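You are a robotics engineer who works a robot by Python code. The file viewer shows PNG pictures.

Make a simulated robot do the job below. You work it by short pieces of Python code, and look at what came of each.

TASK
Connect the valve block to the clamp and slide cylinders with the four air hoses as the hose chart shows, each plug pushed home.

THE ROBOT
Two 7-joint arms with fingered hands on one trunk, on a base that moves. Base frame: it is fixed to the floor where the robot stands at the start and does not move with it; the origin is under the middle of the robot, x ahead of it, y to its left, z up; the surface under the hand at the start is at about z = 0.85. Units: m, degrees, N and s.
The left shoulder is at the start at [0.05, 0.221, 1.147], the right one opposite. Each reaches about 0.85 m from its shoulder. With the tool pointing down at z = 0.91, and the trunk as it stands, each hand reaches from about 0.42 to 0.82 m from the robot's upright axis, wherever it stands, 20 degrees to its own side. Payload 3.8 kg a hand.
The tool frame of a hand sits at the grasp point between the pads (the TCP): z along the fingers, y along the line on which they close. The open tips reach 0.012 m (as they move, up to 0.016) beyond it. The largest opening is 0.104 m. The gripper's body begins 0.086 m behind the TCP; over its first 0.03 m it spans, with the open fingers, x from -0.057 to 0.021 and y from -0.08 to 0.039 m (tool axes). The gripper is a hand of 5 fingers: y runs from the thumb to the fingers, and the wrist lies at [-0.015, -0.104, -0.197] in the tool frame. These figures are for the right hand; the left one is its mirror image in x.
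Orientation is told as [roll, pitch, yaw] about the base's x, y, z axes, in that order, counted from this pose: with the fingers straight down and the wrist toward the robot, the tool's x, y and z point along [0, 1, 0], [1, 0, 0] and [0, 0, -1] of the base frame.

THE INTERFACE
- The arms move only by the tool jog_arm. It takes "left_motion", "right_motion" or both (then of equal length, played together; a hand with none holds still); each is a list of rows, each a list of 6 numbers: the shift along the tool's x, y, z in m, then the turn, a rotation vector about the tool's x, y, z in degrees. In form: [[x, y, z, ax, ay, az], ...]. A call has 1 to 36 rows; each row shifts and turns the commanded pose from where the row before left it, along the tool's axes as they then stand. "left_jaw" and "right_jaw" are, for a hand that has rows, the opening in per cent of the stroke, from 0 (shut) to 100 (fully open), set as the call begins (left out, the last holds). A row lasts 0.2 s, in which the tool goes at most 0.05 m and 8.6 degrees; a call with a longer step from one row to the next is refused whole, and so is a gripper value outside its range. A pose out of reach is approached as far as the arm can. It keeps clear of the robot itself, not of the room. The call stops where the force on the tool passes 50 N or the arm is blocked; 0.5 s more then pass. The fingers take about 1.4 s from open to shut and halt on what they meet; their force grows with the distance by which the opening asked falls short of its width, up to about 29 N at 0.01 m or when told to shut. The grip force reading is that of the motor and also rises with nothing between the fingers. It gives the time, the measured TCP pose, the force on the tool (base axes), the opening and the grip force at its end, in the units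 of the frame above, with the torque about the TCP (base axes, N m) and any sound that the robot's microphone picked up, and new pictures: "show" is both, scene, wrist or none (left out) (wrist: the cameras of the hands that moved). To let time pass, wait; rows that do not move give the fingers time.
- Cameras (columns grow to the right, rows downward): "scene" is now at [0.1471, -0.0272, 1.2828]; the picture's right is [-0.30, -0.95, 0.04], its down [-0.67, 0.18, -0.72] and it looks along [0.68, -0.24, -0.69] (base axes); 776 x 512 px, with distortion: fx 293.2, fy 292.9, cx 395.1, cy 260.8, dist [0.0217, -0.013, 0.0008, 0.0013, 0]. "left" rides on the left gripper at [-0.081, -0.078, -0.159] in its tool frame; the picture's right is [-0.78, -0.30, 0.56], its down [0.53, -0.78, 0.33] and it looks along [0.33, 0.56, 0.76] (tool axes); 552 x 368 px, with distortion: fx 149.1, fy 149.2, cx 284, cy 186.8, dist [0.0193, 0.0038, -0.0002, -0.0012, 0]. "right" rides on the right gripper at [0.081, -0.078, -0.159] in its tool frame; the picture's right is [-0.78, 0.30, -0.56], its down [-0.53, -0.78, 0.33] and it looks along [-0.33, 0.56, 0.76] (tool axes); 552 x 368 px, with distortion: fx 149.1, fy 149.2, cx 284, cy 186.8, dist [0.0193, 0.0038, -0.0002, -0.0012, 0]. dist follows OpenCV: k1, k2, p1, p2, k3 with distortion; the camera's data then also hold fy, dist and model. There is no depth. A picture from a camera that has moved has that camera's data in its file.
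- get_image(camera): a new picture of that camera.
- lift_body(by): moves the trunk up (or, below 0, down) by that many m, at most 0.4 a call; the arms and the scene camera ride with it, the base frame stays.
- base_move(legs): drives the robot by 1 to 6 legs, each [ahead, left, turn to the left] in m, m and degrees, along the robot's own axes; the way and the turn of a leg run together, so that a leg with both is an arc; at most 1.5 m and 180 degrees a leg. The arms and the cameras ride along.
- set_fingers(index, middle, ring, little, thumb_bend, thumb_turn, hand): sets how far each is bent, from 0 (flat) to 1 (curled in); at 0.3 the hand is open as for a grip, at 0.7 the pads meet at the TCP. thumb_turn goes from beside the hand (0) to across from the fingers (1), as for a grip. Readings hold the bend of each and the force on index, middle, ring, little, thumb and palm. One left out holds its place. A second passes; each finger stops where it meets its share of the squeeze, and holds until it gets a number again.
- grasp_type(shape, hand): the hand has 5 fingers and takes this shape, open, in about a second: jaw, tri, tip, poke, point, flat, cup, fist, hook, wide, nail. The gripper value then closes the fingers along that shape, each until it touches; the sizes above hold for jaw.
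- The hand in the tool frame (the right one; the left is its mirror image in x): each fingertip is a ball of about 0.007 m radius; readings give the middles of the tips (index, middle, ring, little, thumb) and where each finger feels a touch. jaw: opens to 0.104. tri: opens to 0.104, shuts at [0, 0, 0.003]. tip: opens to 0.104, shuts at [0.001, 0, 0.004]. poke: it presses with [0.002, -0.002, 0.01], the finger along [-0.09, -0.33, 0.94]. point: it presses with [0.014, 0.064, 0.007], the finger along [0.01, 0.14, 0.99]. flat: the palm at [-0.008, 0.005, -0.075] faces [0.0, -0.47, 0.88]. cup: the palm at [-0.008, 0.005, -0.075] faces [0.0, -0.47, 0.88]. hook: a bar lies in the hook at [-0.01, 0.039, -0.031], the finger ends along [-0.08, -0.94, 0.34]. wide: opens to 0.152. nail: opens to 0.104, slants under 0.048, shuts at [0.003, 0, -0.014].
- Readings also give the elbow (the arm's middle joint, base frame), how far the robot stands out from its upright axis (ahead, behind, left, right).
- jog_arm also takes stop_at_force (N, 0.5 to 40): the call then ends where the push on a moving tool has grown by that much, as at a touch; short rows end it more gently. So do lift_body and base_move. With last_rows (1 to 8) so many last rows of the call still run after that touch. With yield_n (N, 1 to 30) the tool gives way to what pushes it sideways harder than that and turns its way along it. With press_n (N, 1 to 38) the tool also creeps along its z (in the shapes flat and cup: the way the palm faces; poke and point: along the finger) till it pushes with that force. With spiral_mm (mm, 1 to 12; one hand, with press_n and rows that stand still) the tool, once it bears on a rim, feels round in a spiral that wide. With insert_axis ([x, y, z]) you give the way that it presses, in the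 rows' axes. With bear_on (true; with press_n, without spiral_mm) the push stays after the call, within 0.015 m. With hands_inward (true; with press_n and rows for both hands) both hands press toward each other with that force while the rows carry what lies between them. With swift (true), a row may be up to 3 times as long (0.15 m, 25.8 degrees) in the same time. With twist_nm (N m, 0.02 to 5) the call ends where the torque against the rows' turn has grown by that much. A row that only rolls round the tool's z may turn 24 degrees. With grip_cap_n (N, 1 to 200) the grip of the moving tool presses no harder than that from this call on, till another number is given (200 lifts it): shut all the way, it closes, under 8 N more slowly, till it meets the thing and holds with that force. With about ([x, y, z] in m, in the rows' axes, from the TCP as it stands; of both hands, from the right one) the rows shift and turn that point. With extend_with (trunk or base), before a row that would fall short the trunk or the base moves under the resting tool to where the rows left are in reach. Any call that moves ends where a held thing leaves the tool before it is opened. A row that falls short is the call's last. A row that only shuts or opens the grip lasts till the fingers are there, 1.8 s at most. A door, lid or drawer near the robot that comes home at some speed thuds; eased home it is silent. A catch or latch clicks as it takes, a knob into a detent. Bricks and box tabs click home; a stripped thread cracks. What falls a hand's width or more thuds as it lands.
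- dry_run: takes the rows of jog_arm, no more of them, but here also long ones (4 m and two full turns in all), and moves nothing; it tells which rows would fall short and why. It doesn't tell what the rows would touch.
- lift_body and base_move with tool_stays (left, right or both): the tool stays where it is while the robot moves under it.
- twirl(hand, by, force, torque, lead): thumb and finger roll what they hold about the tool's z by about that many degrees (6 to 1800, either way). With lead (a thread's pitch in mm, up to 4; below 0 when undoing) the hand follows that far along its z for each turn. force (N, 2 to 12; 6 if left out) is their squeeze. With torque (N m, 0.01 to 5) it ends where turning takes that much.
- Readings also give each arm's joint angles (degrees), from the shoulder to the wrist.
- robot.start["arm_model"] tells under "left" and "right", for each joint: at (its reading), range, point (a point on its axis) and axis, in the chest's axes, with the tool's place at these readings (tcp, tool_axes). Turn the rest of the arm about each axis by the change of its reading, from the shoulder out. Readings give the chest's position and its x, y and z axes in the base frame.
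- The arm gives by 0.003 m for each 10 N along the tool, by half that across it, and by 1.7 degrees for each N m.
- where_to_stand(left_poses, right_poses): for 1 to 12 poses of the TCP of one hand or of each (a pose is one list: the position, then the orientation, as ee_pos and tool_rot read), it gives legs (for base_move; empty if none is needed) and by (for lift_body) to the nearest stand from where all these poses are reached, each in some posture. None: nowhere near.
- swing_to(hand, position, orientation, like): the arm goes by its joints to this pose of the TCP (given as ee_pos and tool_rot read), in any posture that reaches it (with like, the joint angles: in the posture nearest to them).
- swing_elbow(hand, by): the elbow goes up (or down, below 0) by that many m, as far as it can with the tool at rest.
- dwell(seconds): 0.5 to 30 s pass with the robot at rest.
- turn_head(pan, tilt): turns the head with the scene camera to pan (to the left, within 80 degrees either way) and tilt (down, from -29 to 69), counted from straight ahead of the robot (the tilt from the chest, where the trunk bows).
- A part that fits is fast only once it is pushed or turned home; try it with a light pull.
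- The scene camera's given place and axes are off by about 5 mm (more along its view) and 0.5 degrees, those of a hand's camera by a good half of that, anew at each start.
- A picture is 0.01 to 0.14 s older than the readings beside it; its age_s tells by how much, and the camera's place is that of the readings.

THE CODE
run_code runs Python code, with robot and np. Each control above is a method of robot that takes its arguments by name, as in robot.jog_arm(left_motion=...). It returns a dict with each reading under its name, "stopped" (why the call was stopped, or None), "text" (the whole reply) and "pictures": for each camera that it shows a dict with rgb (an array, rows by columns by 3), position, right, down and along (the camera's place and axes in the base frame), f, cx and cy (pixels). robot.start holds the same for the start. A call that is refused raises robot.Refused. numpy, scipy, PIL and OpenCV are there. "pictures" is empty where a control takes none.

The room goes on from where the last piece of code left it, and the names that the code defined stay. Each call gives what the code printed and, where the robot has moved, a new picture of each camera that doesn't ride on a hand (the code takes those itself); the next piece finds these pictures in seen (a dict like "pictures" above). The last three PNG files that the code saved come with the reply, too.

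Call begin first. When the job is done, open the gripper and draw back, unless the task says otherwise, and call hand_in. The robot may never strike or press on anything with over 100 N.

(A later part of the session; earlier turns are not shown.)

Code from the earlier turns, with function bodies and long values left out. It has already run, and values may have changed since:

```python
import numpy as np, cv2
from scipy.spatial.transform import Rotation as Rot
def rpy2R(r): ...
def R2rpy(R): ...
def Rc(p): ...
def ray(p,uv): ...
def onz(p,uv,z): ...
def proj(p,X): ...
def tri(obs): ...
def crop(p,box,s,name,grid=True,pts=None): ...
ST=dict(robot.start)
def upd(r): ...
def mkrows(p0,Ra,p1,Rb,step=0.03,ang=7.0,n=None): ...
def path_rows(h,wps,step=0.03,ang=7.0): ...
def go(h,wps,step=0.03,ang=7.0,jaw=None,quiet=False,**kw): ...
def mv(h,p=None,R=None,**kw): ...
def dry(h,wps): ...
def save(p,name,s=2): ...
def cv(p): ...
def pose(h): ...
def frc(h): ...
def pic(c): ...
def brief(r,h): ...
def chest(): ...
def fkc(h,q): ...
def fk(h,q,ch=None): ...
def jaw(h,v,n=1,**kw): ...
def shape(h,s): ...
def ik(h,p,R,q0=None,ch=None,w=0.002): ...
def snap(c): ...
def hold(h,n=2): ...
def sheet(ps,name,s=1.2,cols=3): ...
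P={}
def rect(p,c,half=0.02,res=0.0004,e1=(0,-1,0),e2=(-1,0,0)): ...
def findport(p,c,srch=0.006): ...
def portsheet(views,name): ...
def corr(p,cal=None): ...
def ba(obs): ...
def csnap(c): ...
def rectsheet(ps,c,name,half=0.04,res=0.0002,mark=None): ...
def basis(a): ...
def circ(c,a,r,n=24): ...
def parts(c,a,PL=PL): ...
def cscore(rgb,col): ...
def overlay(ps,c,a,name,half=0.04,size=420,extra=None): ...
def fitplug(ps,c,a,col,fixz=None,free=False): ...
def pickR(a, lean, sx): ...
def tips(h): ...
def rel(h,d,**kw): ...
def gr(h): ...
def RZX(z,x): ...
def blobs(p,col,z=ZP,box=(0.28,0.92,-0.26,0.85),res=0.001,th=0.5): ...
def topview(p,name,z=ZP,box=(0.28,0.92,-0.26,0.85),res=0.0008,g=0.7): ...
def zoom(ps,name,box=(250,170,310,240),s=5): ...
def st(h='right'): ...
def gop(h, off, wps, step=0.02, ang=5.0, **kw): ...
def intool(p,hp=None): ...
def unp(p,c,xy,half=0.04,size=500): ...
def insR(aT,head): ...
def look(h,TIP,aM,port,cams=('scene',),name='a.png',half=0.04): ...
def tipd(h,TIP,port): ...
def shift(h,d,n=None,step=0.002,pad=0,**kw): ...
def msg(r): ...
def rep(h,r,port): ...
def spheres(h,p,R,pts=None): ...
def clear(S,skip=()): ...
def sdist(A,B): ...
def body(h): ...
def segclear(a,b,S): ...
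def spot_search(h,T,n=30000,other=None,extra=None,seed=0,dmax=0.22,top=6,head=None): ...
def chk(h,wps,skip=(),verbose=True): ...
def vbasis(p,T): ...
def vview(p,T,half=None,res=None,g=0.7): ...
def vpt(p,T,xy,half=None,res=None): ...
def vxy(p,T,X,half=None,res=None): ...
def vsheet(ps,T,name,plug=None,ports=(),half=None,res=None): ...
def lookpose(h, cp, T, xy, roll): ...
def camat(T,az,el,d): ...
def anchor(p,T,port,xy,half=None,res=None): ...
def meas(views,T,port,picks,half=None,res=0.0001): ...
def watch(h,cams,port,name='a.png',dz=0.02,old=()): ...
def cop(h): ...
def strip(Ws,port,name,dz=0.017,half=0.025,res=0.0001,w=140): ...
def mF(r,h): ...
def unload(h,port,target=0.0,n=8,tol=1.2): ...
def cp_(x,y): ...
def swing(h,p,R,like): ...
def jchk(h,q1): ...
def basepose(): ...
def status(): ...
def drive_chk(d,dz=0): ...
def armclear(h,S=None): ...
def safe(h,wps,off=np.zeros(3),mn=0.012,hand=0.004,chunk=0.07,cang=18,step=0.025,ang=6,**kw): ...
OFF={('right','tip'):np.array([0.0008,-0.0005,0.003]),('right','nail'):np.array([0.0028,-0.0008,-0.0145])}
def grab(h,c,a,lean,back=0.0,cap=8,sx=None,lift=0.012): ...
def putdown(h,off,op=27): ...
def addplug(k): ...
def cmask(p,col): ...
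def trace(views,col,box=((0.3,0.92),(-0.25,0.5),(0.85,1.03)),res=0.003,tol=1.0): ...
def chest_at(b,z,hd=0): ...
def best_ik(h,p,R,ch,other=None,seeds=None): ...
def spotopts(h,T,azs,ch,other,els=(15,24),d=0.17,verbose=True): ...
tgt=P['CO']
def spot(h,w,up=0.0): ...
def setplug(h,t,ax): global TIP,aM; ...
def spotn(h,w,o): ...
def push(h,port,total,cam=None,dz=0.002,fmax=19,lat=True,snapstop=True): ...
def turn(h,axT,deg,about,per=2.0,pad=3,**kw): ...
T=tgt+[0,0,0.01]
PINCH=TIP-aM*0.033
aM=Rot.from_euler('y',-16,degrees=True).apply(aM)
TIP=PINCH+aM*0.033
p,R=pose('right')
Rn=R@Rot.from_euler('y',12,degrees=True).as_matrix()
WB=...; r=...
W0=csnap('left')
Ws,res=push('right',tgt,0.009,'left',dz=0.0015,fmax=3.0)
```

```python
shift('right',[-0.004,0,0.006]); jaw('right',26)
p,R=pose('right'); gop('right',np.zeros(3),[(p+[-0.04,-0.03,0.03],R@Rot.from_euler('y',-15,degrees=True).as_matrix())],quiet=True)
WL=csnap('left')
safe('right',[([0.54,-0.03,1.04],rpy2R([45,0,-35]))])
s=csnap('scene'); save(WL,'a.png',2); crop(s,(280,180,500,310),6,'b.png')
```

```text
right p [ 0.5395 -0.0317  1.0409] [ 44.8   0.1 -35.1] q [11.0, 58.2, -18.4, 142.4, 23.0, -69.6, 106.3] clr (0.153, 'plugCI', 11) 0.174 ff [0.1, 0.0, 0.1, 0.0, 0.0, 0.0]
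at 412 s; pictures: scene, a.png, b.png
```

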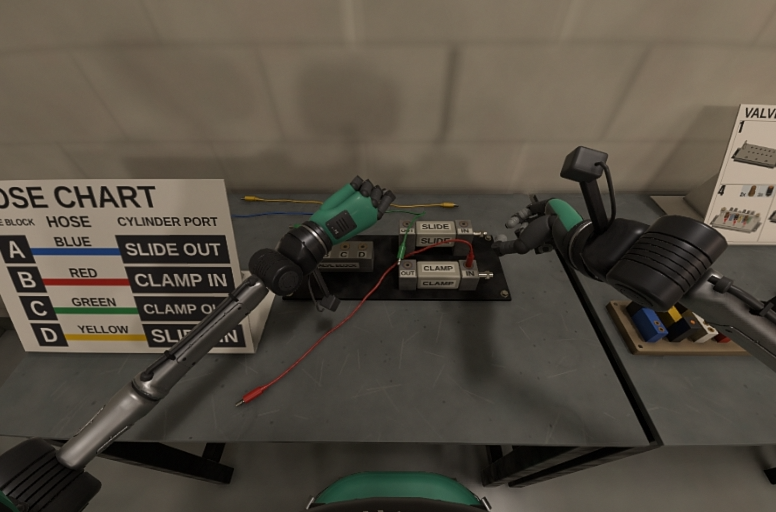

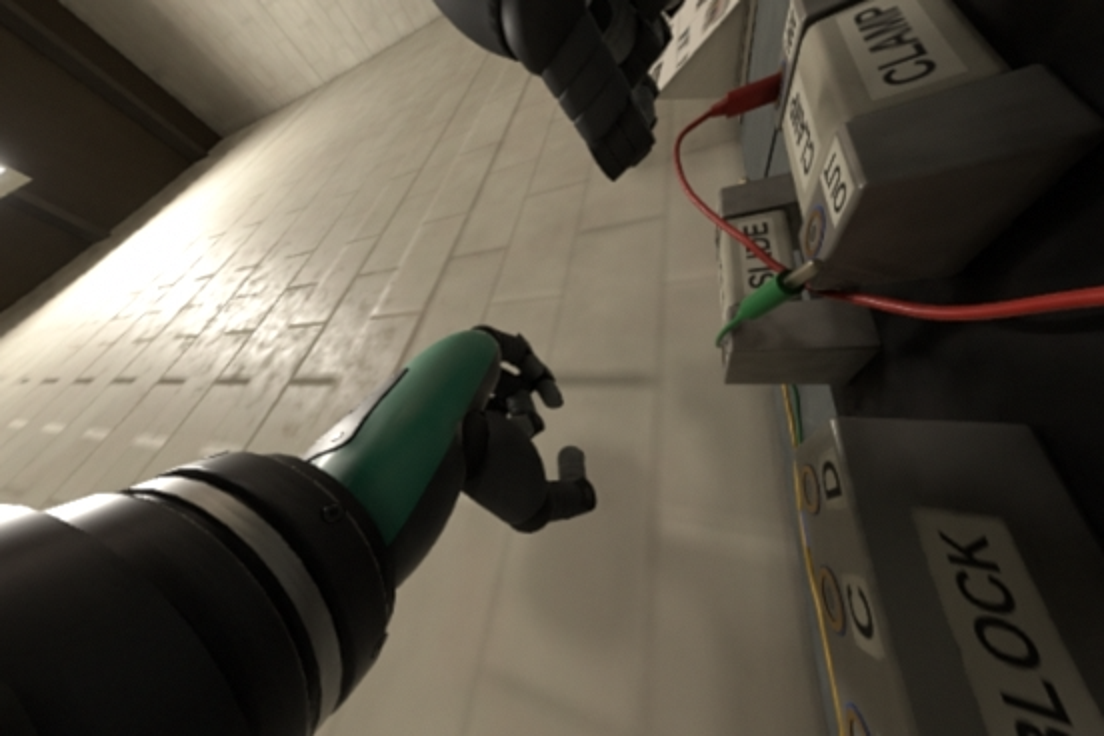

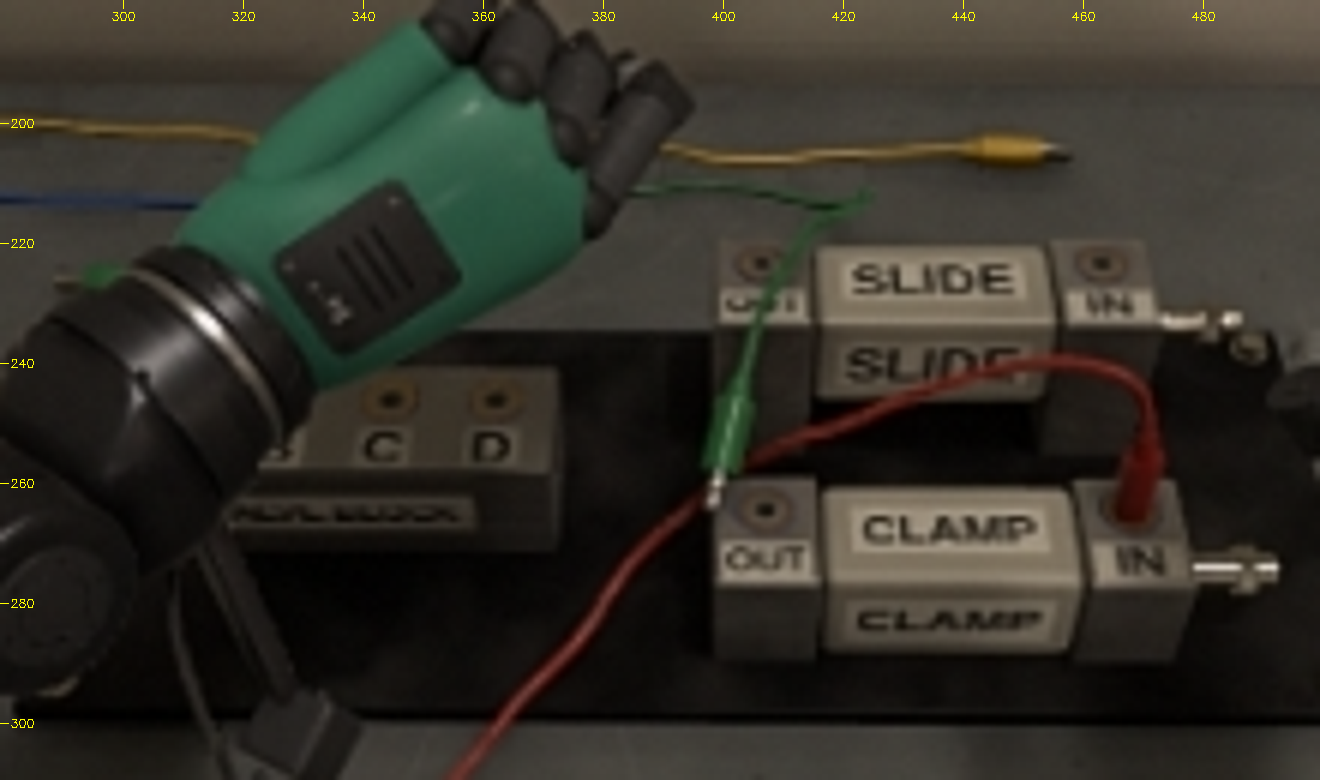

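```python
WL=csnap('left'); s=csnap('scene')
t0=tri([(WL,(407,132.5)),(s,(398,263))]); r0=tri([(WL,(370,156)),(s,(401.5,247))]); print(t0,r0)
a=(t0[0]-r0[0]); a/=np.linalg.norm(a); c=r0[0]+a*0.014
safe('left',[([0.62,0.24,1.12],rpy2R([55,-35,-70])),([0.58,0.30,1.22],rpy2R([50,-35,-65]))])
ok=safe('right',[([0.56,0.02,1.05],rpy2R([10,0,25])),([0.61,0.09,1.0],rpy2R([0,-10,85]))]); hold('right')
WR=csnap('right'); s=csnap('scene')
c,a,_=fitplug([WL,WR,s],c,a,'green'); print(c,a); overlay([WL,WR,s],c,a,'a.png',size=500)
```

```text
(array([0.5955, 0.1243, 0.9057]), [array([-1.9,  2.1]), array([0.4, 0.8])]) (array([0.6253, 0.1185, 0.9253]), [array([ 0.7, -1. ]), array([-0.3, -0.4])])
left p [0.5803 0.2993 1.2195] [ 50.  -35.3 -65. ] q [23.4, 20.5, 4.2, 140.2, 40.6, -69.7, -36.3] clr (0.071, 'table', 20) 0.28 ff [0.0, 0.0, 0.0, 0.0, 0.1, 0.2]
right p [0.6119 0.0917 1.0009] [  0.1 -10.3  85. ] q [56.5, 28.5, -43.7, 84.2, 88.4, -76.3, -47.5] clr (0.109, 'other', 20) 0.21 ff [0.1, 0.0, 0.0, 0.0, 0.0, 0.0]
[0.6184 0.1195 0.9189] [-0.9221  0.2793 -0.2679]
at 425 s; pictures: scene, a.png
```

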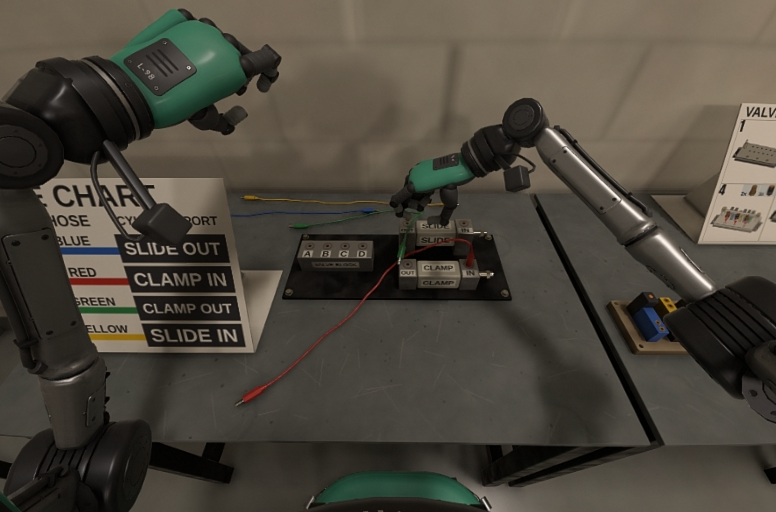

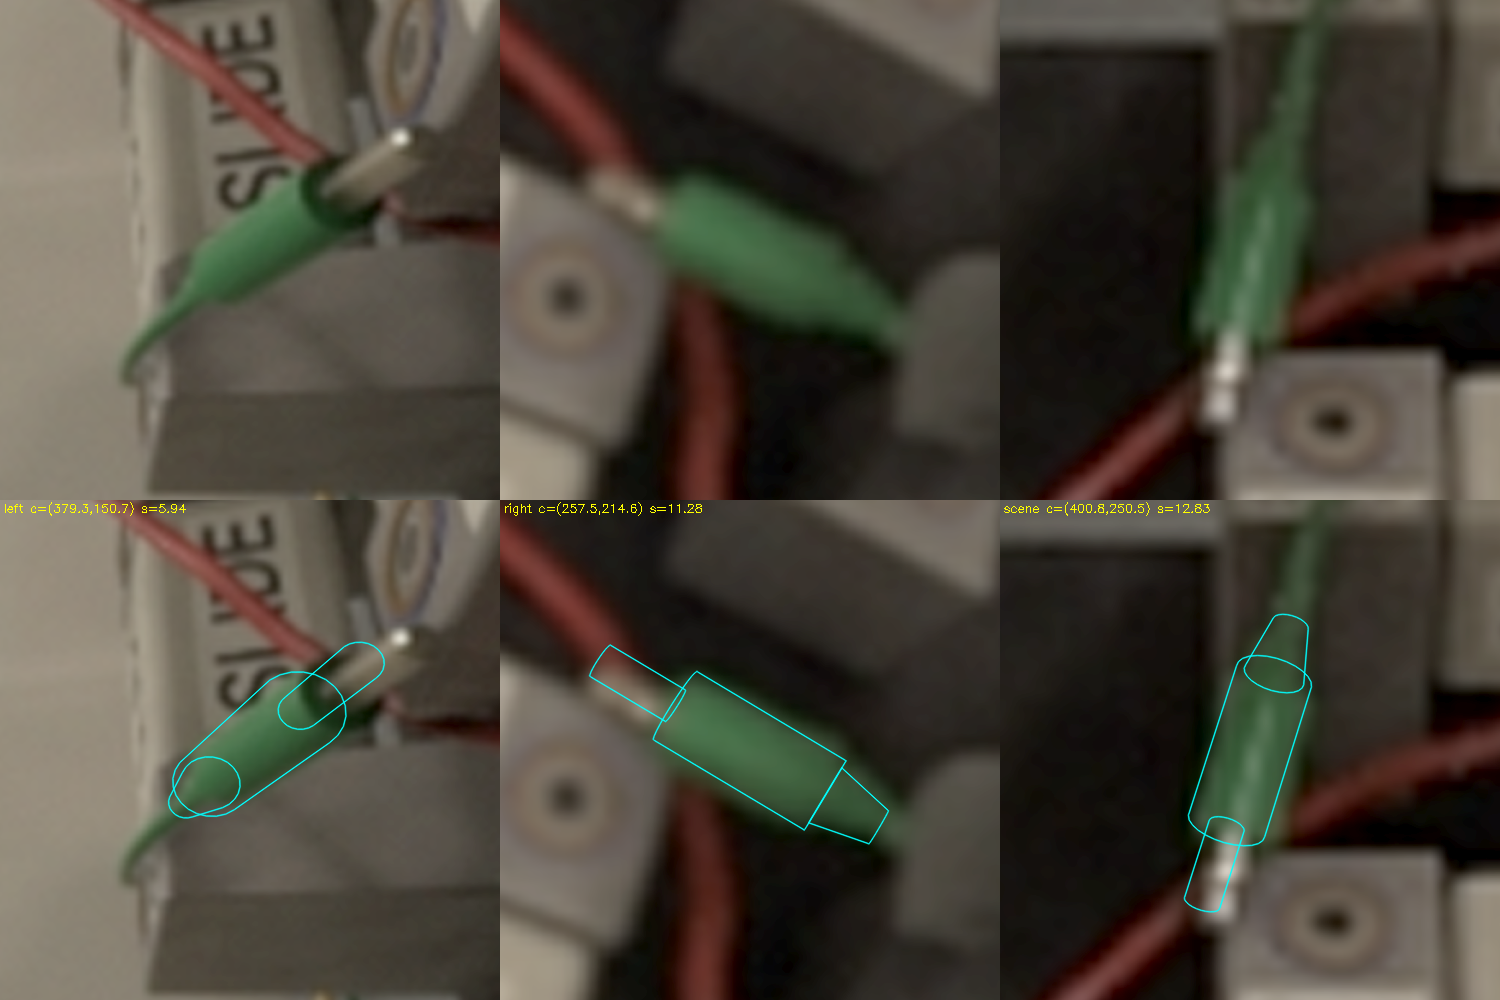

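```python
def anchor_uv(p,port,uv):
    d=ray(p,uv); v=port-p['position']; q=dict(p); q['position']=p['position']+(v-d*(v@d)); return q
VV=[WL,WR,s]; pk=[[(403,42),(408,145),(210,278)],[(68,297),(97,182),(322,282)],[(335,421),(218,412),(273,195)]]
A=[anchor_uv(p,P['CO'],unp(p,c,k[0])) for p,k in zip(VV,pk)]; print([np.round((a_['position']-p['position'])*1000,1) for a_,p in zip(A,VV)])
t0=tri([(a_,unp(p,c,k[1])) for a_,p,k in zip(A,VV,pk)]); r0=tri([(a_,unp(p,c,k[2])) for a_,p,k in zip(A,VV,pk)]); print(t0,r0,np.linalg.norm(t0[0]-r0[0]))
a=(t0[0]-r0[0]); a/=np.linalg.norm(a); c=r0[0]+a*0.0135; print(c,a,np.degrees(np.arcsin(-a[2])))
def airR(a,lean,sx):
    # pinch axis horizontal; plug axis = sx*cos(lean) x + sin(lean) z
    y=np.cross([0,0,-1.],sx*np.array([a[0],a[1],0])); y/=np.linalg.norm(y); n=np.cross(sx*a,y); l=np.radians(lean)
    z=n*np.cos(l)+a*np.sin(l); return np.array([np.cross(y,z),y,z]).T
off=OFF[('right','nail')]; g=c-a*0.003
for ln in (30,35,40):
    Rg=airR(a,ln,1); print(ln,np.round(R2rpy(Rg)),Rg.T@a,list(clear(spheres('right',g-Rg@off,Rg)).items())[:3])
```

```text
[array([ 2.2,  2.2, -0.4]), array([-0.7, -1. , -0.7]), array([0.3, 0.6, 0.2])]
(array([0.5953, 0.126 , 0.9053]), [array([-0.1, -1.1]), array([0.6, 0.1]), array([-0.3,  0.4])]) (array([0.6302, 0.1172, 0.9215]), [array([ 1.3, -1.7]), array([ 0.3, -0.1]), array([-0.4, -0.6])]) 0.03944518653761763
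[0.6183 0.1202 0.916 ] [-0.8853  0.2213 -0.4089] 24.134704913308273
30 [ 6.  0. 76.] [0.866 0.    0.5  ] [('clamp', (0.0, 0)), ('slide', (-0.0, 7)), ('valve', (0.027, 4))]
35 [11.  0. 76.] [0.8192 0.     0.5736] [('slide', (-0.004, 7)), ('clamp', (-0.001, 0)), ('valve', (0.027, 4))]
40 [16.  0. 76.] [0.766  0.     0.6428] [('slide', (-0.008, 7)), ('clamp', (-0.001, 0)), ('valve', (0.027, 4))]
at 425 s; pictures: none, as the robot has not moved
```

```python
Rg=airR(a,27,1)
safe('right',[(g+[0,0,0.03],Rg)],off); hold('right'); p,R=pose('right'); print(np.round((g-(p+R@off))*1000,1))
r=shift('right',[0,0,-0.03],step=0.003,stop_at_force=2); r=hold('right'); p,R=pose('right'); print(np.round((g-(p+R@off))*1000,1),r['right_finger forces'],r['stopped'])
SL=lookpose('left',camat(c,150,15,0.17),c,(0.9,-0.4),-5); m,ok=chk('left',[(SL[0]+[-0.03,0.03,0.08],SL[1]),SL])
W=[csnap('right'),csnap('scene')]
overlay(W,c,a,'a.png',size=600,extra=tips('right')[[0,4]])
```

```text
right p [0.6218 0.1185 0.9459] [ 2.8  0.  75.8] q [58.5, 21.7, -52.9, 76.2, 76.6, -72.1, -36.8] clr (0.058, 'slide', 11) 0.225 ff [0.1, 0.1, 0.1, 0.0, 0.0, 0.0]
[ -0.9   0.8 -28.2]
[-0.6  0.7 -0.9] [0.0, 0.0, 0.0, 0.0, 0.0, 0.0] None
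chk [('chart', (0.06, 14)), ('table', (0.068, 20)), ('valve', (0.078, 3))] arm-arm 0.047 ikerr 0.0 q [  2.   6. -15. 113.  13. -11. -52.] | every row is in reach
at 430 s; pictures: scene, a.png
```

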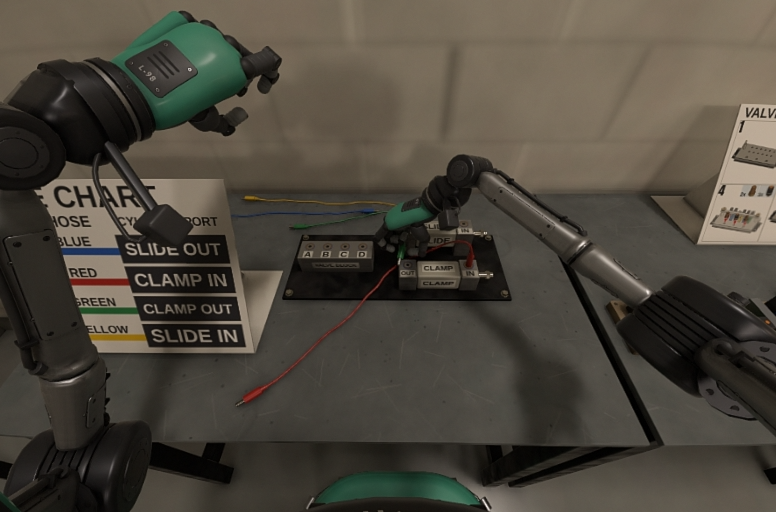

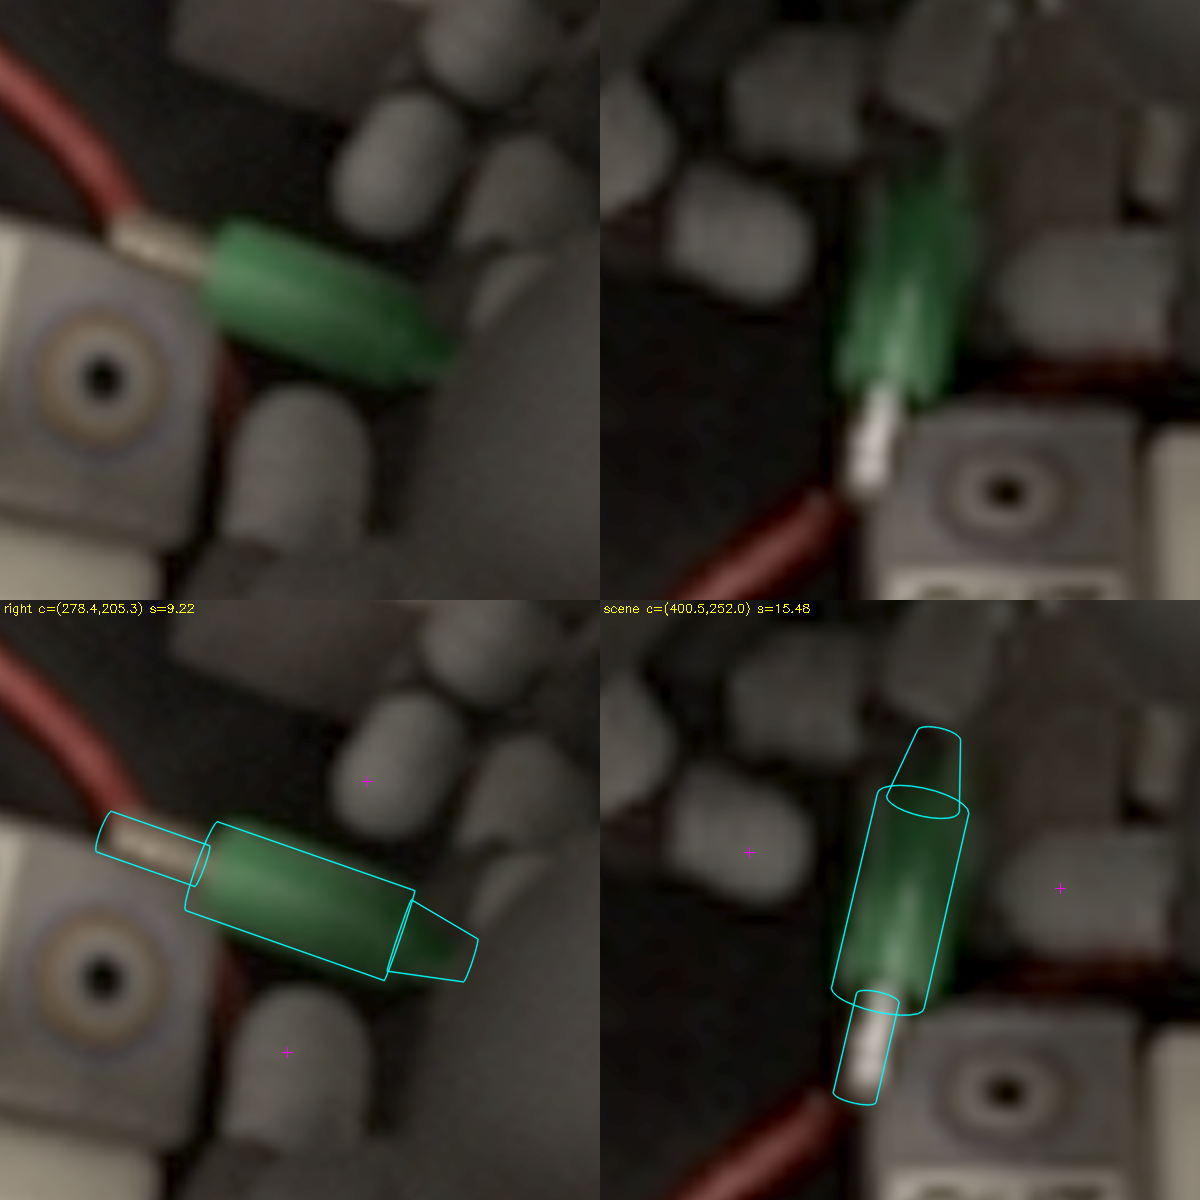

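```python
r=jaw('right',0,n=10,grip_cap_n=7); st(); print(r['right_fingertips'])
W=[csnap('right'),csnap('scene')]
overlay(W,c,a,'a.png',size=600,extra=tips('right')[[0,4]])
```

```text
433.1 None 0.0057 7.6 [8.2, 0.0, 0.0, 0.0, 8.4, 0.0] [[0.0036, 0.0049, -0.0129], None, None, None, [0.0028, -0.0081, -0.0147]]
[[0.0036, 0.0083, -0.0124], [-0.0078, -0.0009, -0.0581], [-0.0243, -0.0038, -0.0659], [-0.0365, -0.0053, -0.0709], [0.002, -0.0124, -0.0156]]
at 433 s; pictures: scene, a.png
```

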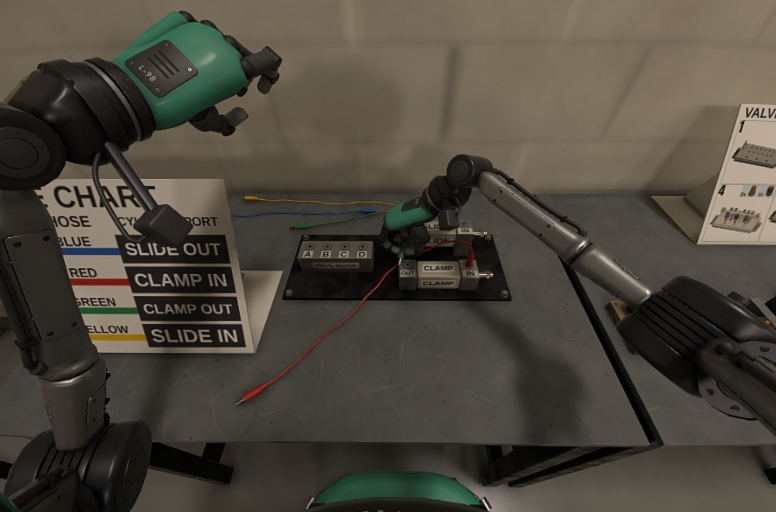

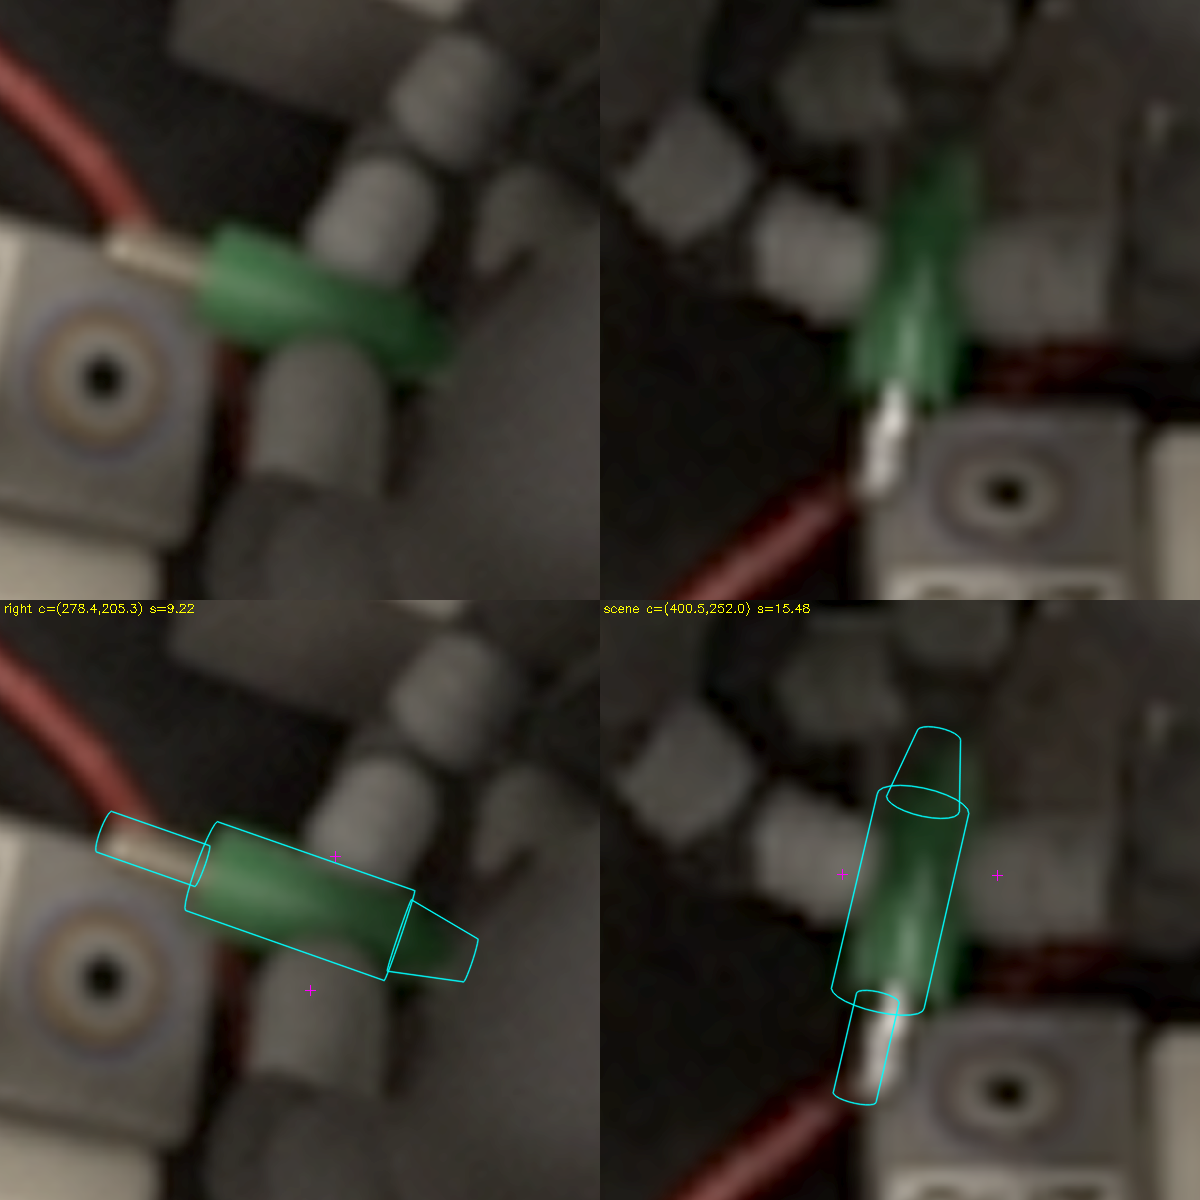

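```python
aM=Rg.T@a; TIP=np.array([0.003,-0.0015,-0.0138])+aM*0.0305; PINCH=TIP-aM*0.0305
Ri=insR(aM,5); print(R2rpy(Ri)); b=best_ik('right',tgt+[0,0,0.005]-Ri@TIP,Ri,chest(),seeds=[ST['right_joint angles']]); print(b[0],np.round(b[1]),b[3])
print(list(clear(spheres('right',tgt-[0,0,0.015]-Ri@TIP,Ri)).items())[:4])
print(dry('right',[(tgt+[0,0,0.03]-Ri@TIP,Ri)])[:150])
O=spotopts('left',T,[110,120,130,140],chest(),b[2],els=(12,18,24))
```

```text
[-63.   0.  95.]
0.057 [ 28.  39. -50. 113.  30. -29. -58.] (0.057, 'table', 15)
[('clamp', (0.002, 0)), ('table', (0.037, 15)), ('valve', (0.043, 4)), ('plate', (0.046, 0))]
every row is in reach
right fingertips at the last pose, as now bent (base frame): [[0.574, -0.201, 0.962], [0.538, -0.195, 0.992], [0.537, -0.197, 1.
 az 110 clr 0.031 el 24 (0.5, -0.6) 20 [0.6951 0.1349 1.0145] [  70.   -7. -105.] [  35.   27.  -36.   96.   76.  -32. -107.] (0.031, 'chart', 14)
 az 120 clr 0.036 el 24 (1.1, -0.7) 40 [0.6404 0.1284 1.0841] [  93.  -11. -112.] [ 44.  46. -58. 108.  15.   9. -41.] (0.036, 'chart', 14)
 az 130 clr 0.049 el 24 (1.1, -0.7) 20 [0.6682 0.1767 1.0602] [ 79. -24. -90.] [ 21.  30. -32. 111.  21. -11. -49.] (0.049, 'chart', 14)
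 az 140 clr 0.059 el 24 (1.1, -0.7) 0 [0.6669 0.2289 1.0217] [ 62. -34. -63.] [  6.   8. -16. 115.   5. -24. -43.] (0.066, 'chart', 14)
at 433 s; pictures: scene
```

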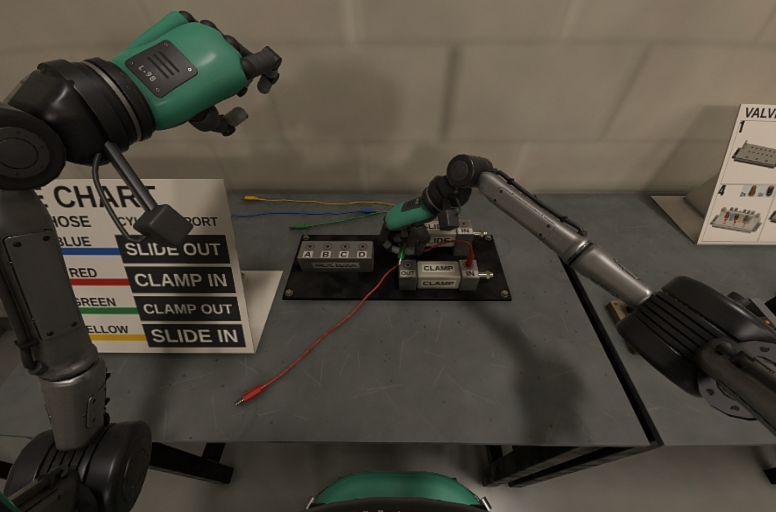

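```python
SA=lookpose('left',camat(T,136,20,0.17),T,(1.0,-0.6),0)
safe('left',[(SA[0]+[-0.03,0.06,0.10],SA[1])])
r=jaw('right',0,n=1,grip_cap_n=14)
shift('right',[0,0,0.02],step=0.005); st()
ok=safe('right',[(tgt+[0,0,0.022],insR(aM,5)),(tgt+[0,0,0.009],None)],TIP,chunk=0.1,cang=35,ang=6); st()
WA=spot('left',SA); WR=csnap('right')
W=watch('right',[],tgt,dz=0.022,old=[WR,WA])
```

```text
left p [0.6397 0.2755 1.1214] [ 64.7 -35.6 -72.1] q [8.4, 18.2, -5.3, 128.2, 34.2, -35.2, -55.4] clr (0.047, 'chart', 12) 0.154 ff [0.0, 0.0, 0.0, 0.0, 0.0, 0.1]
437.4 None 0.0041 13.8 [14.5, 0.0, 0.0, 0.0, 14.7, 0.0] [[0.0078, 0.0041, -0.0141], None, None, None, [0.0028, -0.0079, -0.0153]]
right p [0.5963 0.1079 0.9116] [-62.8  -0.1  94.8] q [34.7, 42.3, -56.9, 113.2, 25.2, -27.5, -47.7] clr (0.061, 'table', 15) 0.146 ff [14.6, 0.1, 0.0, 0.1, 14.5, 0.0]
441.5 None 0.004 13.8 [14.6, 0.1, 0.0, 0.1, 14.5, 0.0] [[0.0082, 0.0051, -0.0138], None, None, None, [0.0031, -0.008, -0.0142]]
left p [0.6686 0.215  1.0202] [ 64.  -35.9 -71.7] q [6.8, 12.0, -15.9, 112.4, 28.9, -18.4, -61.3] clr (0.045, 'chart', 14) 0.056 ff [0.0, 0.0, 0.1, 0.1, 0.0, 0.0]
model tip-port [-0.2  1.   9. ] axis [-0.0036  0.0014 -1.    ]
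at 444 s; pictures: scene, a.png
```

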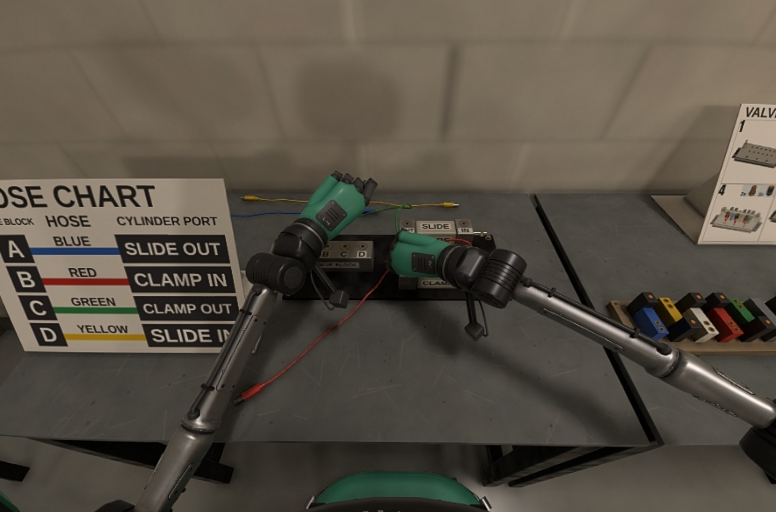

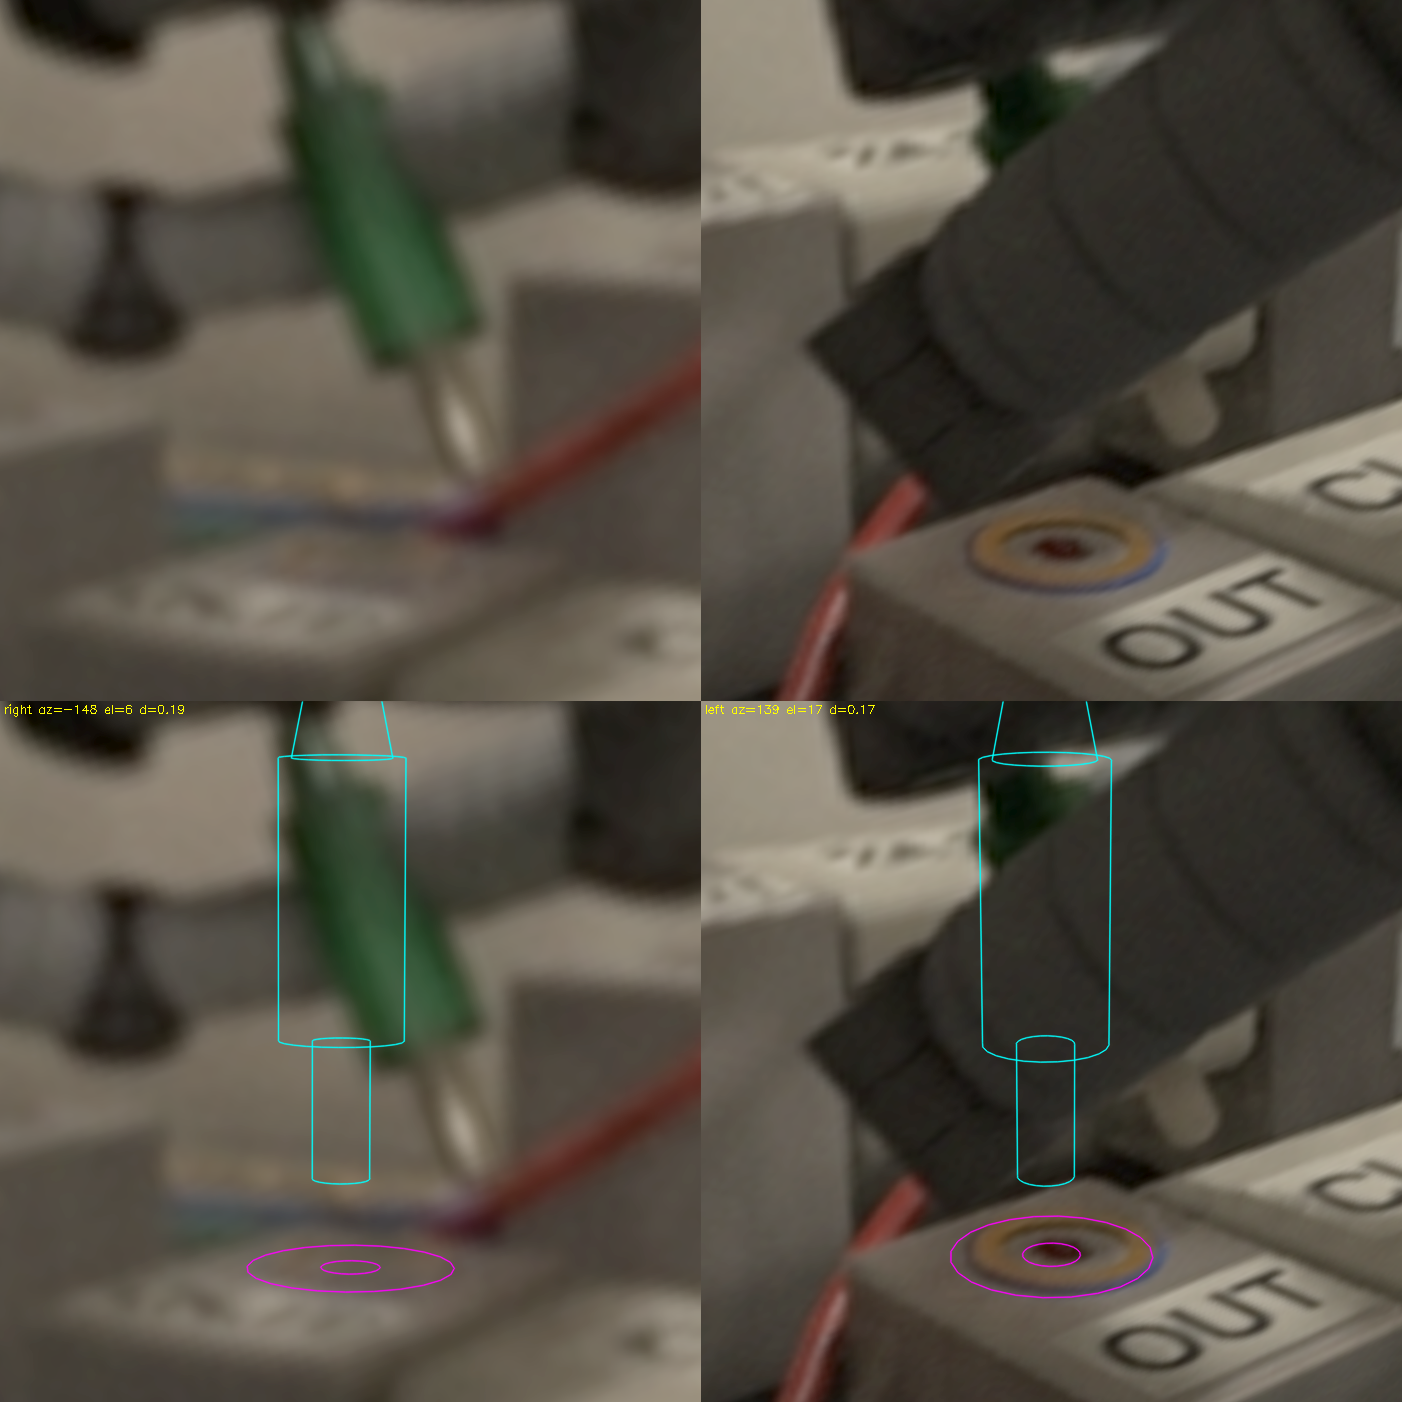

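```python
print(ST['right_fingertips'])
r=jaw('right',0,n=4,grip_cap_n=6); st(); print(r['right_fingertips'])
W=watch('right',['right','left'],tgt,dz=0.022)
```

```text
[[0.0102, 0.007, -0.0132], [-0.0078, -0.0009, -0.0581], [-0.0243, -0.0038, -0.0659], [-0.0365, -0.0053, -0.0709], [0.0002, -0.0123, -0.0171]]
445.2 None 0.0042 6.9 [8.9, 0.1, 0.0, 0.0, 8.9, 0.1] [[0.0033, 0.0038, -0.0125], None, None, None, [0.001, -0.0088, -0.0139]]
[[0.0032, 0.0092, -0.0119], [-0.0078, -0.0009, -0.0581], [-0.0243, -0.0038, -0.0659], [-0.0365, -0.0053, -0.0709], [0.0011, -0.0135, -0.0156]]
model tip-port [-0.2  1.   9. ] axis [-0.0036  0.0014 -1.    ]
at 445 s; pictures: scene, a.png
```

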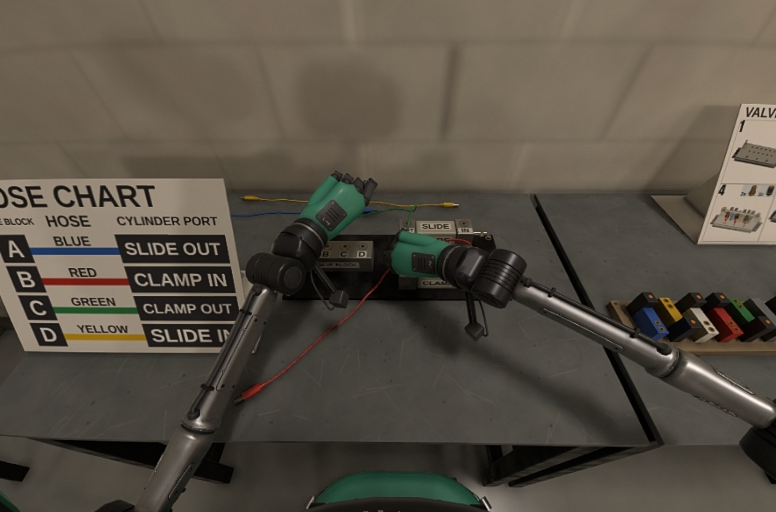

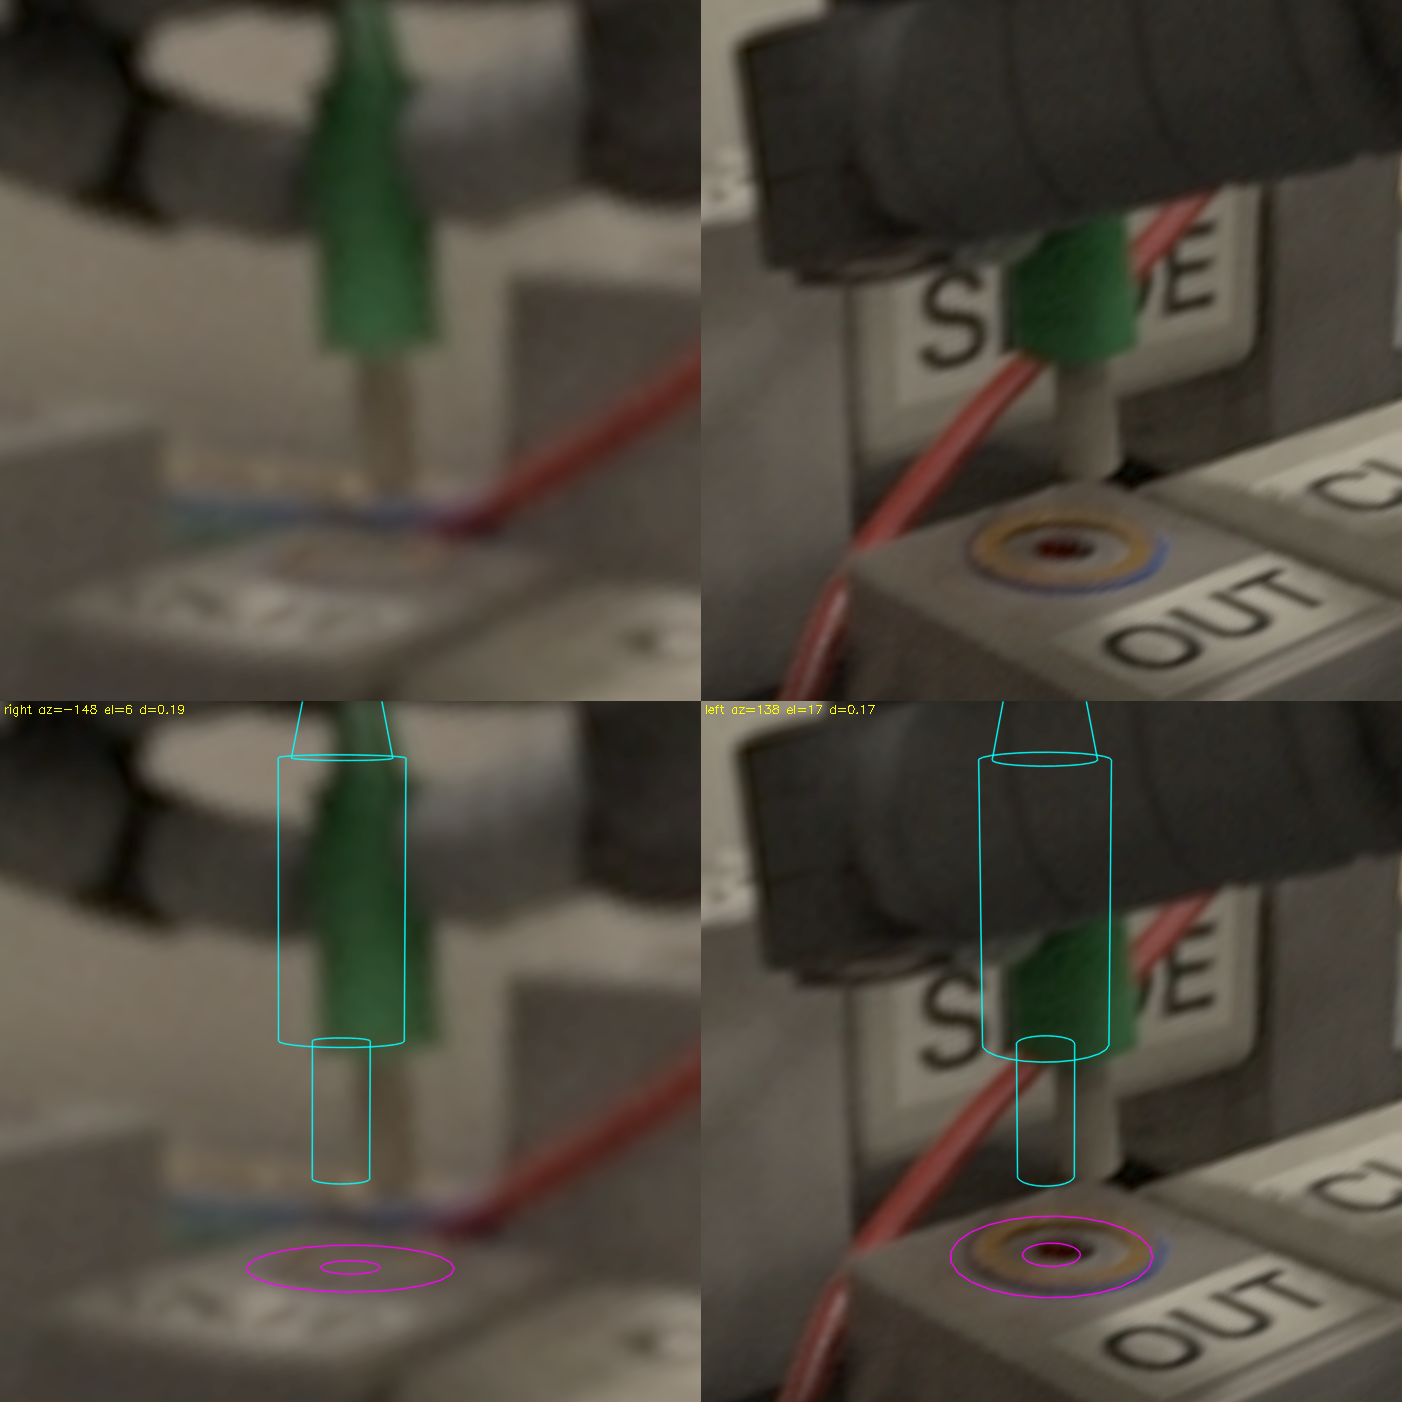

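```python
TV=tgt+[0,0,0.022]
t,ax=meas(W,TV,tgt,[[(363,562),(387,487),(365,85)],[(365,548),(388,468),(356,80)]])
def correct(h,t,ax,port,z=0.004,rot=1.0):
    # relative correction: turn the plug upright about its tip, and bring the tip to z over the port
    global TIP,aM,PINCH
    p,R=pose(h); TIP=R.T@(t-p); aM=R.T@ax; print('TIP',TIP,'aM',aM,'lean',np.degrees(np.arcsin(aM[2])).round(1))
    w=np.cross(ax,[0,0,-1.]); w=w/np.linalg.norm(w)*np.arcsin(np.linalg.norm(w))*rot
    R1=Rot.from_rotvec(w).as_matrix()@R
    gop(h,TIP,[(port+[0,0,z],R1)],ang=3,step=0.004,quiet=True); hold(h,1)
correct('right',t,ax,tgt)
W=watch('right',['right','left'],tgt,dz=0.022)
```

```text
tip-port [-0.2 -3.   8.1] axis [-0.0318 -0.084  -0.996 ] tilt 5.2 len 0.0402 [array([0., 0.]), array([ 0.1, -0. ])] [array([0.1, 0.1]), array([0.3, 0. ])]
TIP [ 0.0311 -0.0054  0.0002] aM [ 0.9034 -0.0828  0.4207] lean 24.9
model tip-port [ 1.  -1.   2.8] axis [-0.0018 -0.0045 -1.    ]
at 446 s; pictures: scene, a.png
```

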